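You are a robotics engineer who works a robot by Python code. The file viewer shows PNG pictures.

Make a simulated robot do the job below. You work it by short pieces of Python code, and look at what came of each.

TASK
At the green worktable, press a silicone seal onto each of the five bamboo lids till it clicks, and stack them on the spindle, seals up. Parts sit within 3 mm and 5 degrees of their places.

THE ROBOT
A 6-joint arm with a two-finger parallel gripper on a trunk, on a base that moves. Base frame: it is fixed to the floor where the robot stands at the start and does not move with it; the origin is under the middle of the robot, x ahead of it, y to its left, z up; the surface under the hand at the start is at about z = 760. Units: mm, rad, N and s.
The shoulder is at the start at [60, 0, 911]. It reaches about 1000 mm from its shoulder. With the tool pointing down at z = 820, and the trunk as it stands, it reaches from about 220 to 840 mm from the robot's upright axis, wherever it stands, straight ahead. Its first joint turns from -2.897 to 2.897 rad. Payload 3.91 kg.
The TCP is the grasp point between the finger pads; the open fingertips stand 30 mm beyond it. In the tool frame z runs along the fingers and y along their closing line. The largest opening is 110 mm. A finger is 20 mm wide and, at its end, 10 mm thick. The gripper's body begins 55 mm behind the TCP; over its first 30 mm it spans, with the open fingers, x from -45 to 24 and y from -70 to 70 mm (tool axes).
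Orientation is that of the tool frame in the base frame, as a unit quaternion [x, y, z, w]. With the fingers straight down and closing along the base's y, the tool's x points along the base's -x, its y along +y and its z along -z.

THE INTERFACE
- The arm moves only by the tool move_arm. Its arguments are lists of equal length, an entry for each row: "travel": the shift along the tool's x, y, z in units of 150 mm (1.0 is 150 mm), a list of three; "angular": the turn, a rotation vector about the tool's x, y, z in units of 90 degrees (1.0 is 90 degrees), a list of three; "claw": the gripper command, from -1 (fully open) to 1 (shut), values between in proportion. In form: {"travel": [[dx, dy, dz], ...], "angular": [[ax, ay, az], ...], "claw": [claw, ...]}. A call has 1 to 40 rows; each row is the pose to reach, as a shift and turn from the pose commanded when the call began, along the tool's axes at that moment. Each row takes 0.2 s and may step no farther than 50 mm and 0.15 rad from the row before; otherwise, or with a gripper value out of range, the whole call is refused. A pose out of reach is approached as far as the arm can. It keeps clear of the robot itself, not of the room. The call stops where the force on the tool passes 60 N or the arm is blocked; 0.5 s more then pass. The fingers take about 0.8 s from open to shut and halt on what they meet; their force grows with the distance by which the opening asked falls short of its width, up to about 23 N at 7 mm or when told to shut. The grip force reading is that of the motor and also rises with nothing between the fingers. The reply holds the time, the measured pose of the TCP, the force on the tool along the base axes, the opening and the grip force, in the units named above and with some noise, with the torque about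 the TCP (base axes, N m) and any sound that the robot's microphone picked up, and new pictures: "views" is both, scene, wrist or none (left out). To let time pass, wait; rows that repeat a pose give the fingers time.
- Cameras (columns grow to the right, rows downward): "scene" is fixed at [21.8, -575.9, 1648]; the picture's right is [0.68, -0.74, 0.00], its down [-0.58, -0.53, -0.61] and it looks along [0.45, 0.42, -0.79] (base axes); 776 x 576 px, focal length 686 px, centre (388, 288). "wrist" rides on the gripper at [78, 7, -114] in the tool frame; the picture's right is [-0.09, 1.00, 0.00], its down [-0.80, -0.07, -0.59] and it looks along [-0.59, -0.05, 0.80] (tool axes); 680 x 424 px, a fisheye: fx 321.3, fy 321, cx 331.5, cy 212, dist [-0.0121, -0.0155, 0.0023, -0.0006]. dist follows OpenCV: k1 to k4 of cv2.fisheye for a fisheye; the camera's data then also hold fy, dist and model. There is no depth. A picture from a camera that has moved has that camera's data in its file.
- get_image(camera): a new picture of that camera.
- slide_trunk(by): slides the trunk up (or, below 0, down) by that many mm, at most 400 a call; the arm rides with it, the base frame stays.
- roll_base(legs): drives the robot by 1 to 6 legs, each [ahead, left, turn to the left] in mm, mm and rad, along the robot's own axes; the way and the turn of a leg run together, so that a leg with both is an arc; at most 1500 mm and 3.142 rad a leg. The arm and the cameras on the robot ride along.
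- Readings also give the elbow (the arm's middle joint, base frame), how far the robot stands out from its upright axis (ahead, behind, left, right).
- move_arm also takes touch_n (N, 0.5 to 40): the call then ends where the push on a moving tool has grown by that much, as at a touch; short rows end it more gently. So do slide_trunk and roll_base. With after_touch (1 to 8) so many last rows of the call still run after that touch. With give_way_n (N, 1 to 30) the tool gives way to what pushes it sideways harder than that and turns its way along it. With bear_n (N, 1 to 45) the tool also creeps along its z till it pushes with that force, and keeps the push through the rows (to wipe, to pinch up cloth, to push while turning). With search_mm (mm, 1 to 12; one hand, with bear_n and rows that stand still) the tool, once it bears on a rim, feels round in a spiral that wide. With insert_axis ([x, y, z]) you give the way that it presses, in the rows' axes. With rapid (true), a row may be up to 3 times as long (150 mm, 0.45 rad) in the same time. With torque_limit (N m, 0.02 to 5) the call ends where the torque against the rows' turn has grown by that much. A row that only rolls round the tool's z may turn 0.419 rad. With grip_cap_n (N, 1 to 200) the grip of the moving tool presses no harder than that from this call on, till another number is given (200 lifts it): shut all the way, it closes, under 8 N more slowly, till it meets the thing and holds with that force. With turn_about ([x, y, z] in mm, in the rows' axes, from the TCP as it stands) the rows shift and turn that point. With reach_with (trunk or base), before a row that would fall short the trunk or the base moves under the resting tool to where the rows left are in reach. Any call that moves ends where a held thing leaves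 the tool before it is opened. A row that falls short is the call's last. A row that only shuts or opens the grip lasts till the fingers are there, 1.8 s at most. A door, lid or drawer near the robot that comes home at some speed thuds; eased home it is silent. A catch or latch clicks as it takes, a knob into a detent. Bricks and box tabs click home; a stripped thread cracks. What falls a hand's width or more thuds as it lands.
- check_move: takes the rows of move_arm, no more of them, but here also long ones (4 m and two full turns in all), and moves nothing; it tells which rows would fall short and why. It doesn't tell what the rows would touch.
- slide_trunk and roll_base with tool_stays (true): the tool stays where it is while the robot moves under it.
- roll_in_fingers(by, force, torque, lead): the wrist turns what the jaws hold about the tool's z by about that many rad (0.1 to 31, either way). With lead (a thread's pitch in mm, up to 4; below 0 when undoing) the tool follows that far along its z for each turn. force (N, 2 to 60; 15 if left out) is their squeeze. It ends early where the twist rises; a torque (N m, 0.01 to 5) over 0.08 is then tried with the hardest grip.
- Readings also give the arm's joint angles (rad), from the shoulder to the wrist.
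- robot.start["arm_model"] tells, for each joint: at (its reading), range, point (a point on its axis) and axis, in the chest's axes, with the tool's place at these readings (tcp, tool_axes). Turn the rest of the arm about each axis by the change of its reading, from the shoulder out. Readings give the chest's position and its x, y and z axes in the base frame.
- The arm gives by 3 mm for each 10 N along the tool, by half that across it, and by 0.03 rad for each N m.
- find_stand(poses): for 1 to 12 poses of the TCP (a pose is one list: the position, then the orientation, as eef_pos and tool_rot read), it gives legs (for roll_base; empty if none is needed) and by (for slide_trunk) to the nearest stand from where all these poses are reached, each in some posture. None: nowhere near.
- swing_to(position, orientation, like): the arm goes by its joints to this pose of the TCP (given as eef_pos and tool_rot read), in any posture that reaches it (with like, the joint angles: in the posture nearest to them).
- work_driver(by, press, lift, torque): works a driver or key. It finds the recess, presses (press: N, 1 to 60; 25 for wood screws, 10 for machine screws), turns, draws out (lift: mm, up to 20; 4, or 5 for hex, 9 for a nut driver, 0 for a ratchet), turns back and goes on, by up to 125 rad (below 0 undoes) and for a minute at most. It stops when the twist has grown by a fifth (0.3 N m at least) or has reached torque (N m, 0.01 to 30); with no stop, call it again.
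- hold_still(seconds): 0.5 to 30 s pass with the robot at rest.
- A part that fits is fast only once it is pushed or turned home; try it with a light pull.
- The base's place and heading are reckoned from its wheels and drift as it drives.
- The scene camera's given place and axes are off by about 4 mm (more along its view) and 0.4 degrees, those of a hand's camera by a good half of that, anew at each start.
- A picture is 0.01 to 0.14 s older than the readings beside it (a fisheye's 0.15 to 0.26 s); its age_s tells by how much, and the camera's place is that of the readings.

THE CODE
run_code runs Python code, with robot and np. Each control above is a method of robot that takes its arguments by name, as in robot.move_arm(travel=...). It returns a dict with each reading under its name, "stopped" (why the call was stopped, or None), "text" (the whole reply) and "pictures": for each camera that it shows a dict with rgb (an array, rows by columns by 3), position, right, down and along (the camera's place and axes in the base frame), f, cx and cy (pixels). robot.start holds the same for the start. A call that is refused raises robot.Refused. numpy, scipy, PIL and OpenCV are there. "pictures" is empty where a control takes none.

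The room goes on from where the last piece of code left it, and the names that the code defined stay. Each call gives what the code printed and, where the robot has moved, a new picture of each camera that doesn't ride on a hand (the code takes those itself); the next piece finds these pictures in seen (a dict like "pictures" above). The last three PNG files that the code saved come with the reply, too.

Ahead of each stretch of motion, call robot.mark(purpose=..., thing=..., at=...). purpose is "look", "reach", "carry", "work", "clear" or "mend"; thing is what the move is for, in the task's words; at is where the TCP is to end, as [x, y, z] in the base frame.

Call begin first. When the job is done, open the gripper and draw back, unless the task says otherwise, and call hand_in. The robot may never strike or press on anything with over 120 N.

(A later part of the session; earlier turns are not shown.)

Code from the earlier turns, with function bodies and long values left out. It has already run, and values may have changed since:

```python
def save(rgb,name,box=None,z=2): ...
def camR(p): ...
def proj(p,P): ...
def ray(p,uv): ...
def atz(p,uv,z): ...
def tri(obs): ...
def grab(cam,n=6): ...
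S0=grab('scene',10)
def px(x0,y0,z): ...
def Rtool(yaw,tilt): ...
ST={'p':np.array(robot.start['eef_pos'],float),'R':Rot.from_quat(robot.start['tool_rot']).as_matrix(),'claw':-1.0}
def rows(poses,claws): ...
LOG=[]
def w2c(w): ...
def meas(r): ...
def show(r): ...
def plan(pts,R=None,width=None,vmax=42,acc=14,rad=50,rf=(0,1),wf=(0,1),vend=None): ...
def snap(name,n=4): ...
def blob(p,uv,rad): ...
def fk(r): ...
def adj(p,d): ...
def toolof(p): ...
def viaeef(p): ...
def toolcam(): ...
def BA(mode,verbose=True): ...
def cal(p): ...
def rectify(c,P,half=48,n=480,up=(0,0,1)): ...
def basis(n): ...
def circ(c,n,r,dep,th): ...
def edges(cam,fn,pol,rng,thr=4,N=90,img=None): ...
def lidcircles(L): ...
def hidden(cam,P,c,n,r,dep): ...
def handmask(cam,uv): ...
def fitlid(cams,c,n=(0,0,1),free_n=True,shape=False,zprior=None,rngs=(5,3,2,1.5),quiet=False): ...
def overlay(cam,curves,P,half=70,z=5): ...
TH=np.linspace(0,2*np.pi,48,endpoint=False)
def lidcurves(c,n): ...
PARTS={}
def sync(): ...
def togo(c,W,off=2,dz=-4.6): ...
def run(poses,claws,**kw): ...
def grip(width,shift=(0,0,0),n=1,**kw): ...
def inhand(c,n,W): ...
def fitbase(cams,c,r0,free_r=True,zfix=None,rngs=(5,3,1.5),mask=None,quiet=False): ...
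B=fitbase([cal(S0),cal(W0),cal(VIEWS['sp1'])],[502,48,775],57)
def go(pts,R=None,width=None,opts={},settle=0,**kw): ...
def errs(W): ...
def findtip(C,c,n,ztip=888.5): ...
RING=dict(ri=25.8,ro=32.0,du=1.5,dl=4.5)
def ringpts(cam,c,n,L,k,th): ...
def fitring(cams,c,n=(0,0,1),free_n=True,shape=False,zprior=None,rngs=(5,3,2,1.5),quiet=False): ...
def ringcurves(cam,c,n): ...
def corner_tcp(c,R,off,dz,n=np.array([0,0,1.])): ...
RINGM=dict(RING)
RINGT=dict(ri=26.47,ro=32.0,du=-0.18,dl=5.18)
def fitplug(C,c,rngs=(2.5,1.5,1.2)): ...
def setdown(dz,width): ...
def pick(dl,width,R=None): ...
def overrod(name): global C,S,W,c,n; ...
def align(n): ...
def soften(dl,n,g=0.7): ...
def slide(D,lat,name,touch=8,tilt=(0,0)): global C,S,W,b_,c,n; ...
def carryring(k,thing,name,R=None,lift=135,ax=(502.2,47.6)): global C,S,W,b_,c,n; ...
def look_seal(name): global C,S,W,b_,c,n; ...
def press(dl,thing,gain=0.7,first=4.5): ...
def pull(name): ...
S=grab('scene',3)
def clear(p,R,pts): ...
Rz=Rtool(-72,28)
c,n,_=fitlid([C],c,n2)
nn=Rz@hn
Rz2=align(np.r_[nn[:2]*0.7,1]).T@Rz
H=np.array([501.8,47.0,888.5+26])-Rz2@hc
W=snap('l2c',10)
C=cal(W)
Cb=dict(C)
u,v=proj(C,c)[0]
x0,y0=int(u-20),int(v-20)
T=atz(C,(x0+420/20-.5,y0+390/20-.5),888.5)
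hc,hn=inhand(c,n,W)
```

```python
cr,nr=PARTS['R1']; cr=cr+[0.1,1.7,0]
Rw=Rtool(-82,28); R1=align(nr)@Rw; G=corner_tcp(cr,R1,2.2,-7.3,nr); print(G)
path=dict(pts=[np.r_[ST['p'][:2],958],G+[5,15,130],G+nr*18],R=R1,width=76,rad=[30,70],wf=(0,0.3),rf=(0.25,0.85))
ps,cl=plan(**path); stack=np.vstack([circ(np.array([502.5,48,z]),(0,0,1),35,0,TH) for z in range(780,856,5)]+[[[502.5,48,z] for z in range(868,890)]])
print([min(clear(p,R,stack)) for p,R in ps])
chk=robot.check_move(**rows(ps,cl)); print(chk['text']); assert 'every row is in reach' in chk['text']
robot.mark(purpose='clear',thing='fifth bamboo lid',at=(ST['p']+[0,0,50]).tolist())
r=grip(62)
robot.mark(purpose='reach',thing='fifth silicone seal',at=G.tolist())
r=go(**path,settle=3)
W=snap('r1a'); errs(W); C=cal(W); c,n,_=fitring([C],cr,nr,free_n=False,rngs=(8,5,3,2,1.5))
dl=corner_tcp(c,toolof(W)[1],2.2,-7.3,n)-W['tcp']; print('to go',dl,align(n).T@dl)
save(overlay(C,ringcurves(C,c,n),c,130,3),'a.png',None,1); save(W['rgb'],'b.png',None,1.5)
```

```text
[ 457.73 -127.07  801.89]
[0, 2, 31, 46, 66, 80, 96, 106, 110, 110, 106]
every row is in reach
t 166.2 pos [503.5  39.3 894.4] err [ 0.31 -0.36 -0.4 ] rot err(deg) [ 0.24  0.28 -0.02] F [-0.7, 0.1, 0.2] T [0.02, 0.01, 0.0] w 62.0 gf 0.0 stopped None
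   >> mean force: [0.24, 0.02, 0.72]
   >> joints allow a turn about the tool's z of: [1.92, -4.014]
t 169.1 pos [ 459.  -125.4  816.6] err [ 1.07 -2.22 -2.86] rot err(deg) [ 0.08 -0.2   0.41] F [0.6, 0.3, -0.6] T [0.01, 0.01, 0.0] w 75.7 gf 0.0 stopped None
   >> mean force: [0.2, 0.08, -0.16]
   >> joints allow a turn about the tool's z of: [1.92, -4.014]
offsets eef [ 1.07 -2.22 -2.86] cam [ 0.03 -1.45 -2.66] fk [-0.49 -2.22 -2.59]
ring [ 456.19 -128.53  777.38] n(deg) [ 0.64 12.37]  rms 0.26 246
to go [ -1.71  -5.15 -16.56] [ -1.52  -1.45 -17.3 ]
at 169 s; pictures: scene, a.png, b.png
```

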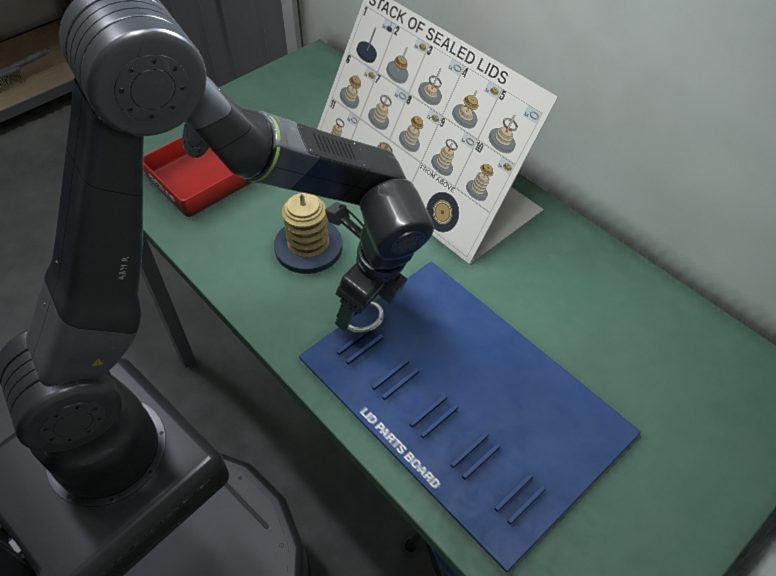

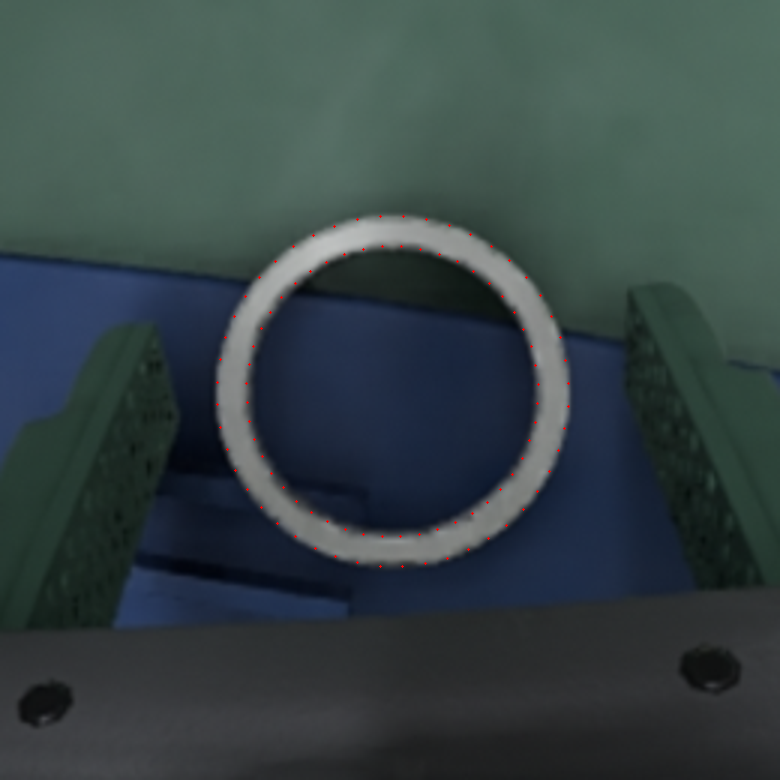

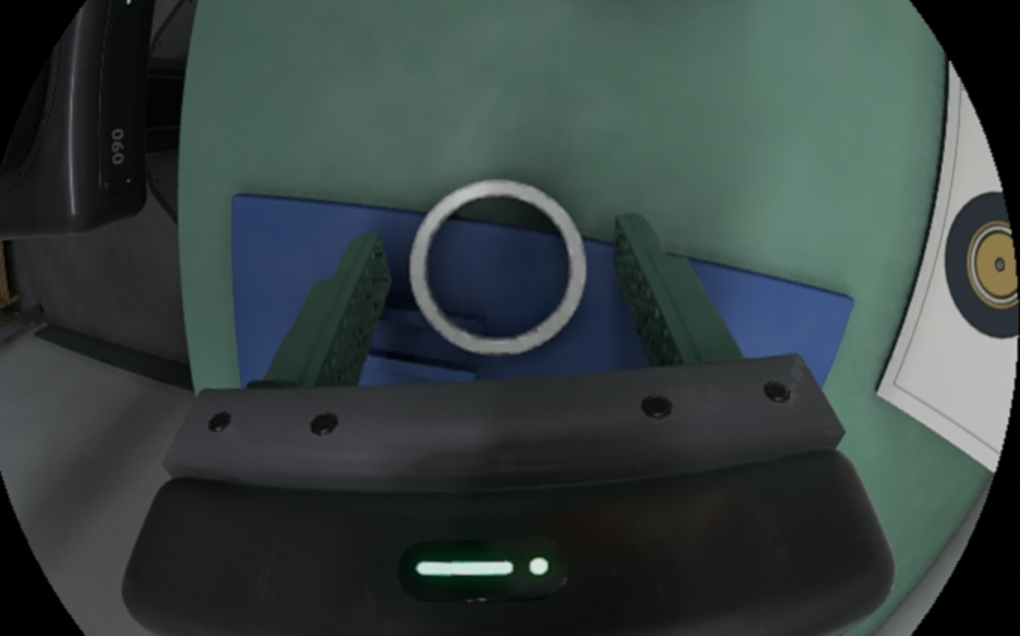

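```python
r=pick(align(n)@np.array([-1.2,-1.0,-17.1]),50); assert 60<r['width']<65
W=snap('r1b'); C=cal(W); c,n,_=fitring([C],c,nr,free_n=False); hc,hn=inhand(c,n,W); rest=align(n).T@(corner_tcp(c,toolof(W)[1],2.2,-7.3,n)-W['tcp']); print(hc,hn,rest)
assert np.linalg.norm(rest)<3.3
dl=carryring(5,'fifth silicone seal','r1c',R=Rw,lift=150,ax=(501.5,46.3))
```

```text
t 171.1 pos [ 456.6 -128.6  802.4] err [ 0.06 -0.75 -0.6 ] rot err(deg) [ 0.15 -0.06  0.02] F [0.1, 0.5, -0.1] T [-0.01, -0.02, 0.03] w 62.5 gf 23.4 stopped None
   >> mean force: [0.04, -0.14, 0.13]
   >> joints allow a turn about the tool's z of: [1.92, -4.014]
ring [ 455.39 -127.58  778.61] n(deg) [ 0.64 12.37]  rms 0.24 210
[-5.38 -0.09 23.23] [ 0.47  0.   -0.88] [ 0.01 -0.73 -1.33]
[502.44  40.22 903.54]
t 174.4 pos [503.6  40.  903.1] err [ 1.16 -0.22 -0.44] rot err(deg) [ 0.05  0.03 -0.06] F [0.4, 0.0, -0.6] T [0.01, 0.03, 0.04] w 62.5 gf 23.0 stopped None
   >> mean force: [0.02, -0.12, 0.01]
   >> joints allow a turn about the tool's z of: [1.745, -4.189]
offsets eef [ 1.16 -0.22 -0.44] cam [ 1.61 -0.8  -1.96] fk [ 0.62 -1.86 -0.7 ]
ring [502.58  46.19 879.85] n(deg) [-0.  0.]  rms 0.29 198
(array([-5.38, -0.13, 23.47]), array([ 0.47, -0.  , -0.88]))
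base [501.35  46.01 779.33  57.74] 0.51 127
plug [502.35  47.    24.84] 0.44 121
offset [-0.23  0.81 -8.02]
at 174 s; pictures: scene, a.png, b.png
```

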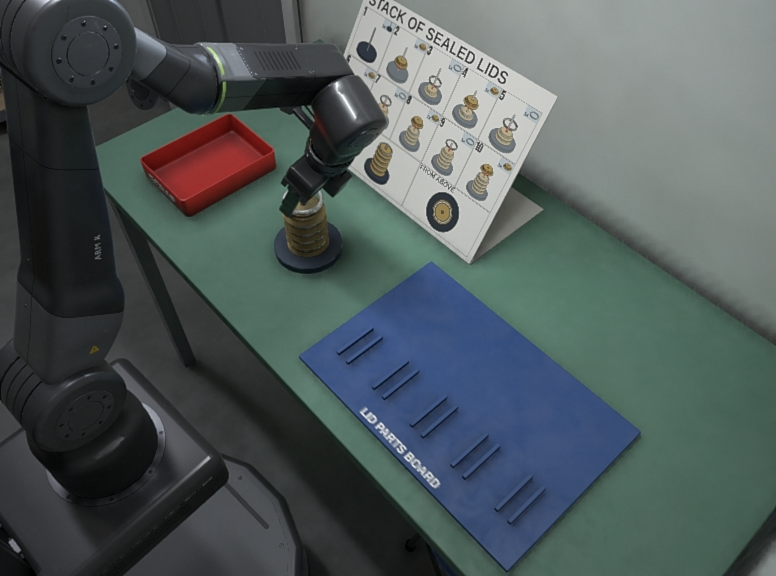

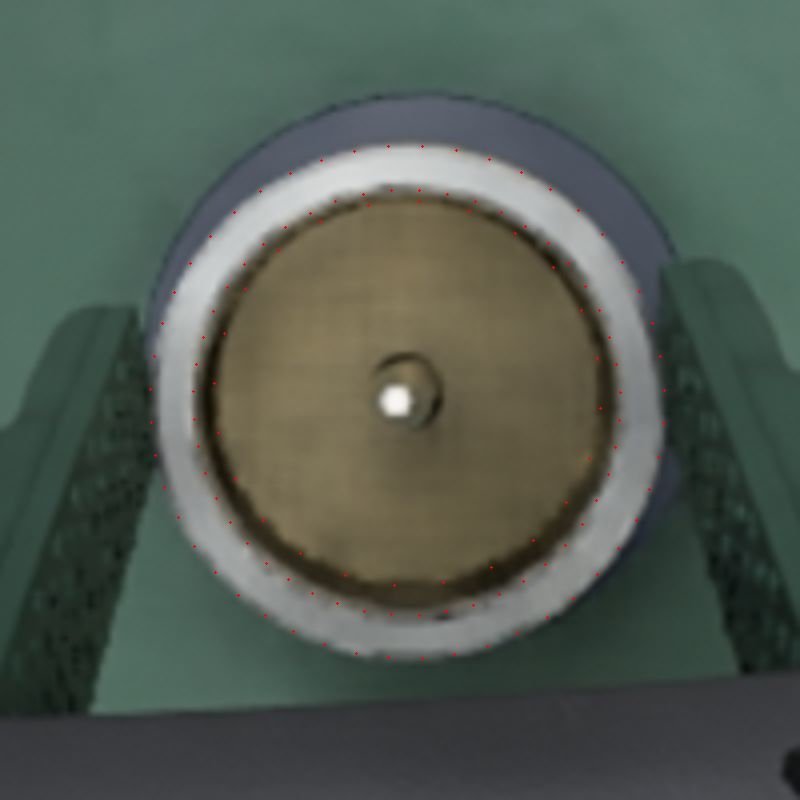

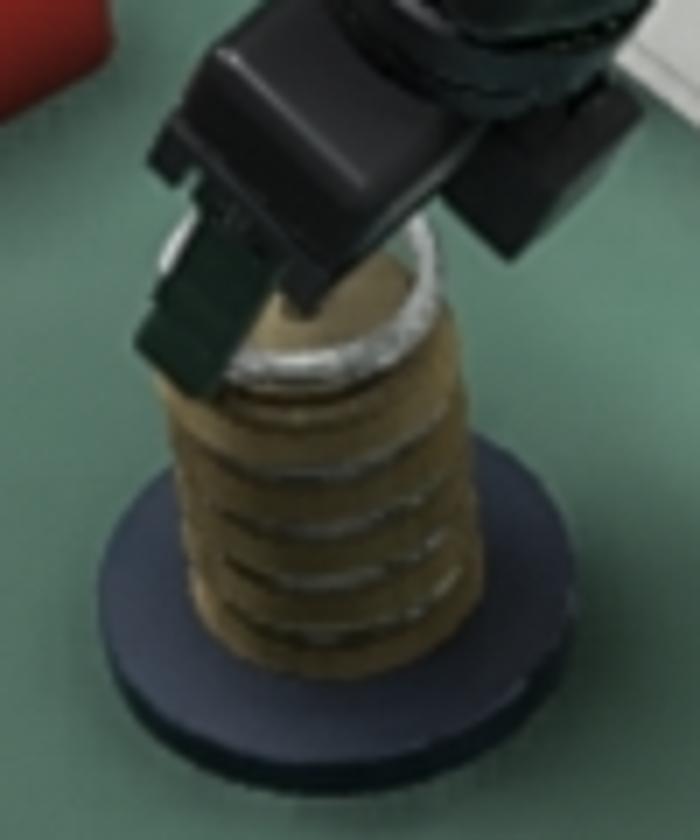

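```python
dl[2]=-10.5
r=press(dl,'fifth silicone seal')
ia,ib=look_seal('r1d'); save(ia,'a.png',None,1); save(ib,'b.png',None,7)
if r.get('heard')=='snap': pull('r1e')
```

```text
t 177.5 pos [502.6  40.9 889.8] err [0.31 0.11 1.26] rot err(deg) [ 0.2   0.2  -0.02] F [-0.1, 0.3, 4.4] T [-0.02, 0.16, 0.01] w 62.5 gf 23.4 stopped None
   >> joints allow a turn about the tool's z of: [1.745, -4.189]
   >> heard: snap
ring [501.54  47.   867.34] n(deg) [-0.  0.]  rms 0.29 222
(array([-5.06, -0.15, 22.74]), array([ 0.47, -0.  , -0.88]))
base [501.25  46.64 776.74  57.74] 0.27 117
plug [501.48  47.04  25.21] 0.21 121
ring over base 90.59639973020444
seat z 889.6395450895637
t 178.6 pos [501.9  41.2 893.3] err [-0.59  0.21 -1.34] rot err(deg) [ 0.05 -0.01  0.1 ] F [-0.4, -0.3, 0.0] T [0.0, 0.0, 0.02] w 62.5 gf 22.5 stopped None
   >> mean force: [-0.21, 0.16, -0.17]
   >> joints allow a turn about the tool's z of: [1.745, -4.189]
ring [500.9   47.31 870.77] n(deg) [-0.  0.]  rms 0.29 222
(array([-5.09, -0.12, 22.8 ]), array([ 0.47, -0.  , -0.88]))
base [500.88  46.27 776.7   57.74] 0.25 120
plug [500.84  47.34  25.21] 0.2 121
ring over base 94.07322806845775
at 179 s; pictures: scene, a.png, b.png
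```

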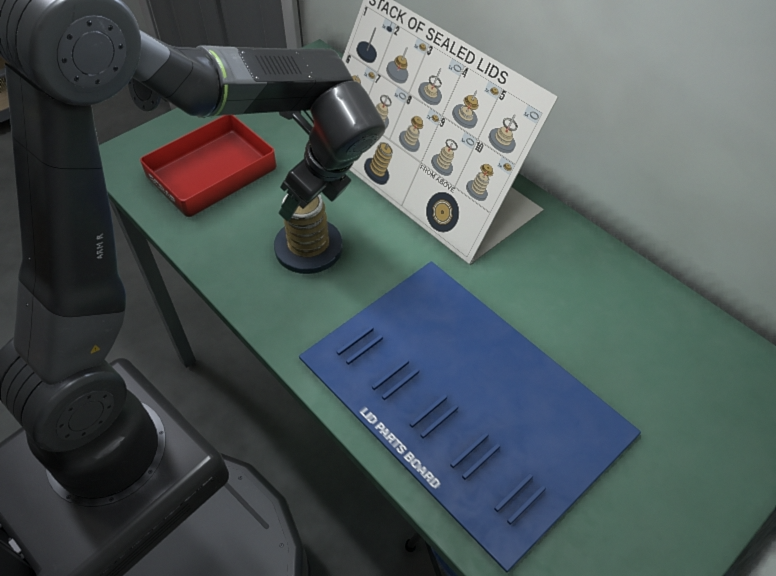

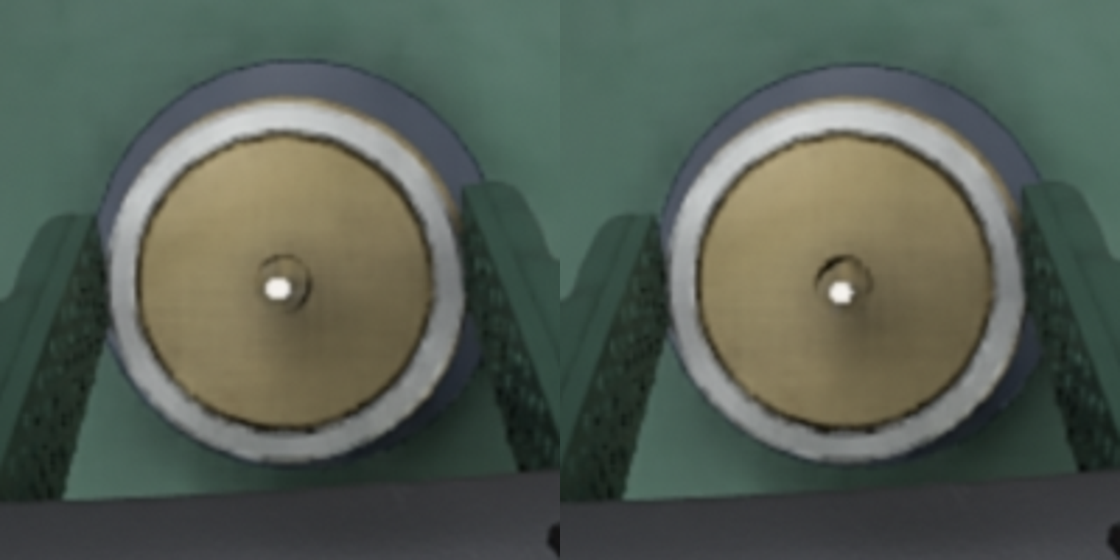

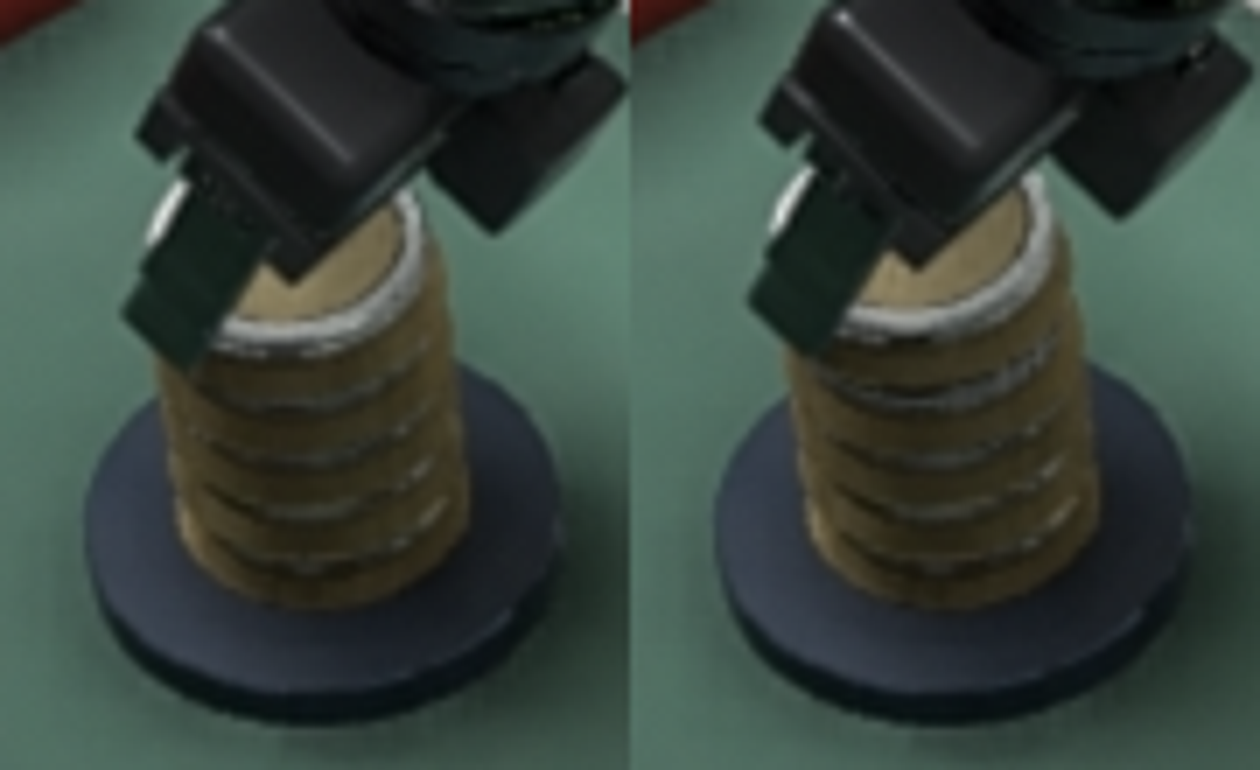

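```python
END=[465,165,1015]
robot.mark(purpose='clear',thing='stack of sealed lids',at=END)
r=setdown(4.3,80)
r=go([np.r_[ST['p'][:2],985],END],Rw,110,rad=45,wf=(0.1,0.6))
S=grab('scene',8); CS=cal(S)
fitbase([CS],B[:3],B[3],False,B[2])
RING.update(RINGM); ct,nt,_=fitring([CS],np.array([502.6,48.3,868.6]),zprior=868.6,rngs=(2,1.5)); RING.update(RINGT)
th=np.radians(np.linspace(160,310,14))
cur=[circ(np.array([502.6,48.4,776.6+18.4*k]),(0,0,1),35,14.5,th) for k in range(1,6)]
save(np.hstack([overlay(CS,[],np.array([502,48,820.]),50,8),overlay(CS,cur,np.array([502,48,820.]),50,8)]),'a.png',None,1)
save(np.clip(np.abs(S['rgb']-S0['rgb'])*3,0,255),'b.png',None,1.2)
print([(r['time'],r['heard']) for r in LOG if 'heard' in r])
```

```text
t 179.9 pos [503.   40.9 889.7] err [ 0.51 -0.09 -0.64] rot err(deg) [0.04 0.15 0.14] F [-0.3, 0.3, 1.0] T [-0.03, 0.01, 0.05] w 80.3 gf 0.1 stopped None
   >> joints allow a turn about the tool's z of: [1.745, -4.189]
t 182.0 pos [ 464.1  167.  1014.5] err [-0.9  2.  -0.5] rot err(deg) [-0.11  0.06 -0.21] F [-0.2, -0.2, 0.3] T [-0.02, 0.0, -0.03] w 109.9 gf 0.0 stopped None
   >> joints allow a turn about the tool's z of: [1.222, -4.538]
base [502.6   48.44 776.57  57.74] 0.39 61
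ring [502.24  48.72 868.6 ] n(deg) [-1.47 -1.26]  rms 0.18 245
[(40.2, 'snap'), (77.1, 'snap, pop'), (78.1, 'snap'), (111.8, 'snap'), (146.9, 'snap'), (177.5, 'snap')]
at 182 s; pictures: scene, a.png, b.png
```

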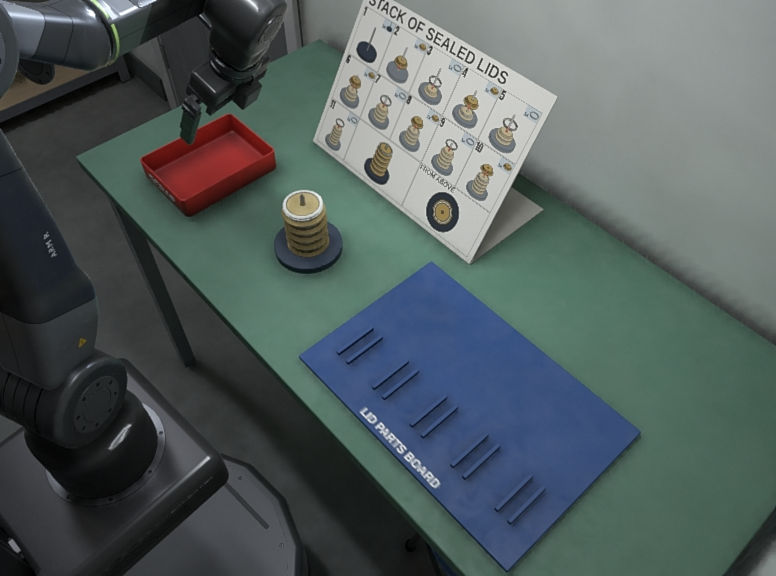

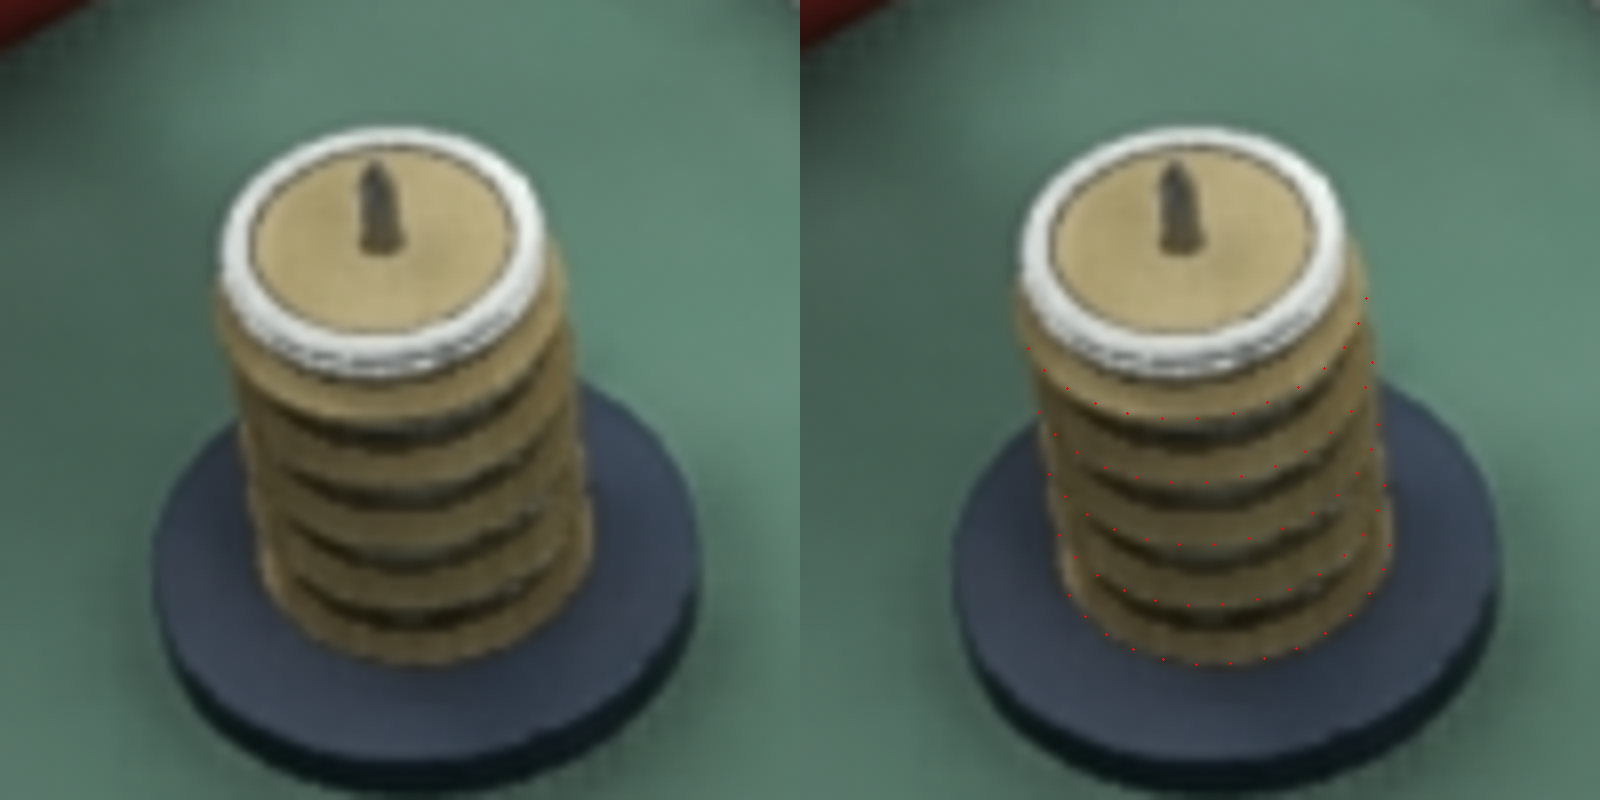

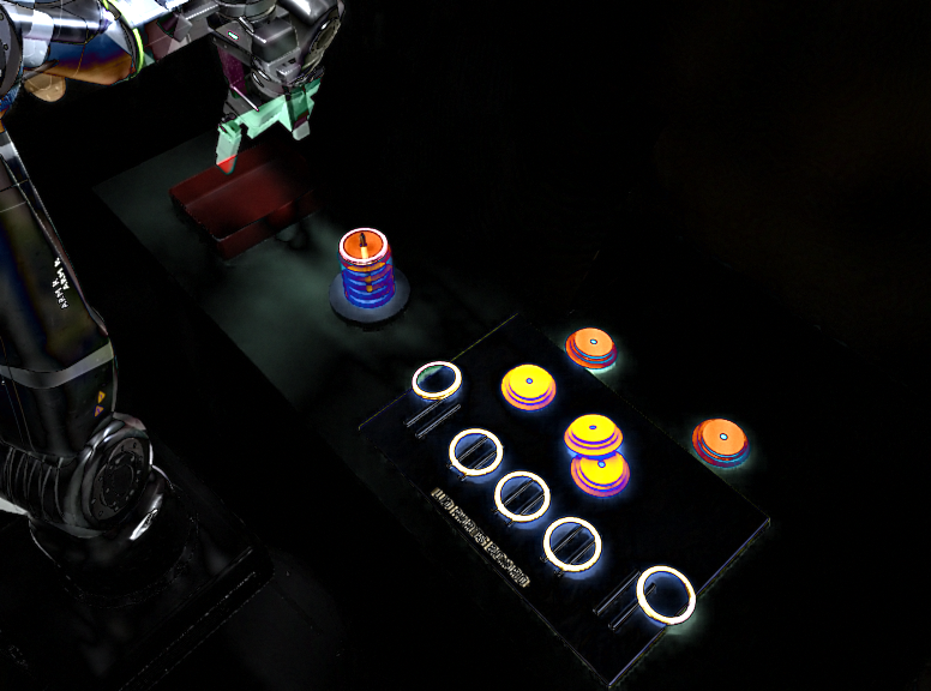

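Request:
hand_in()

```text
Handed in.
```

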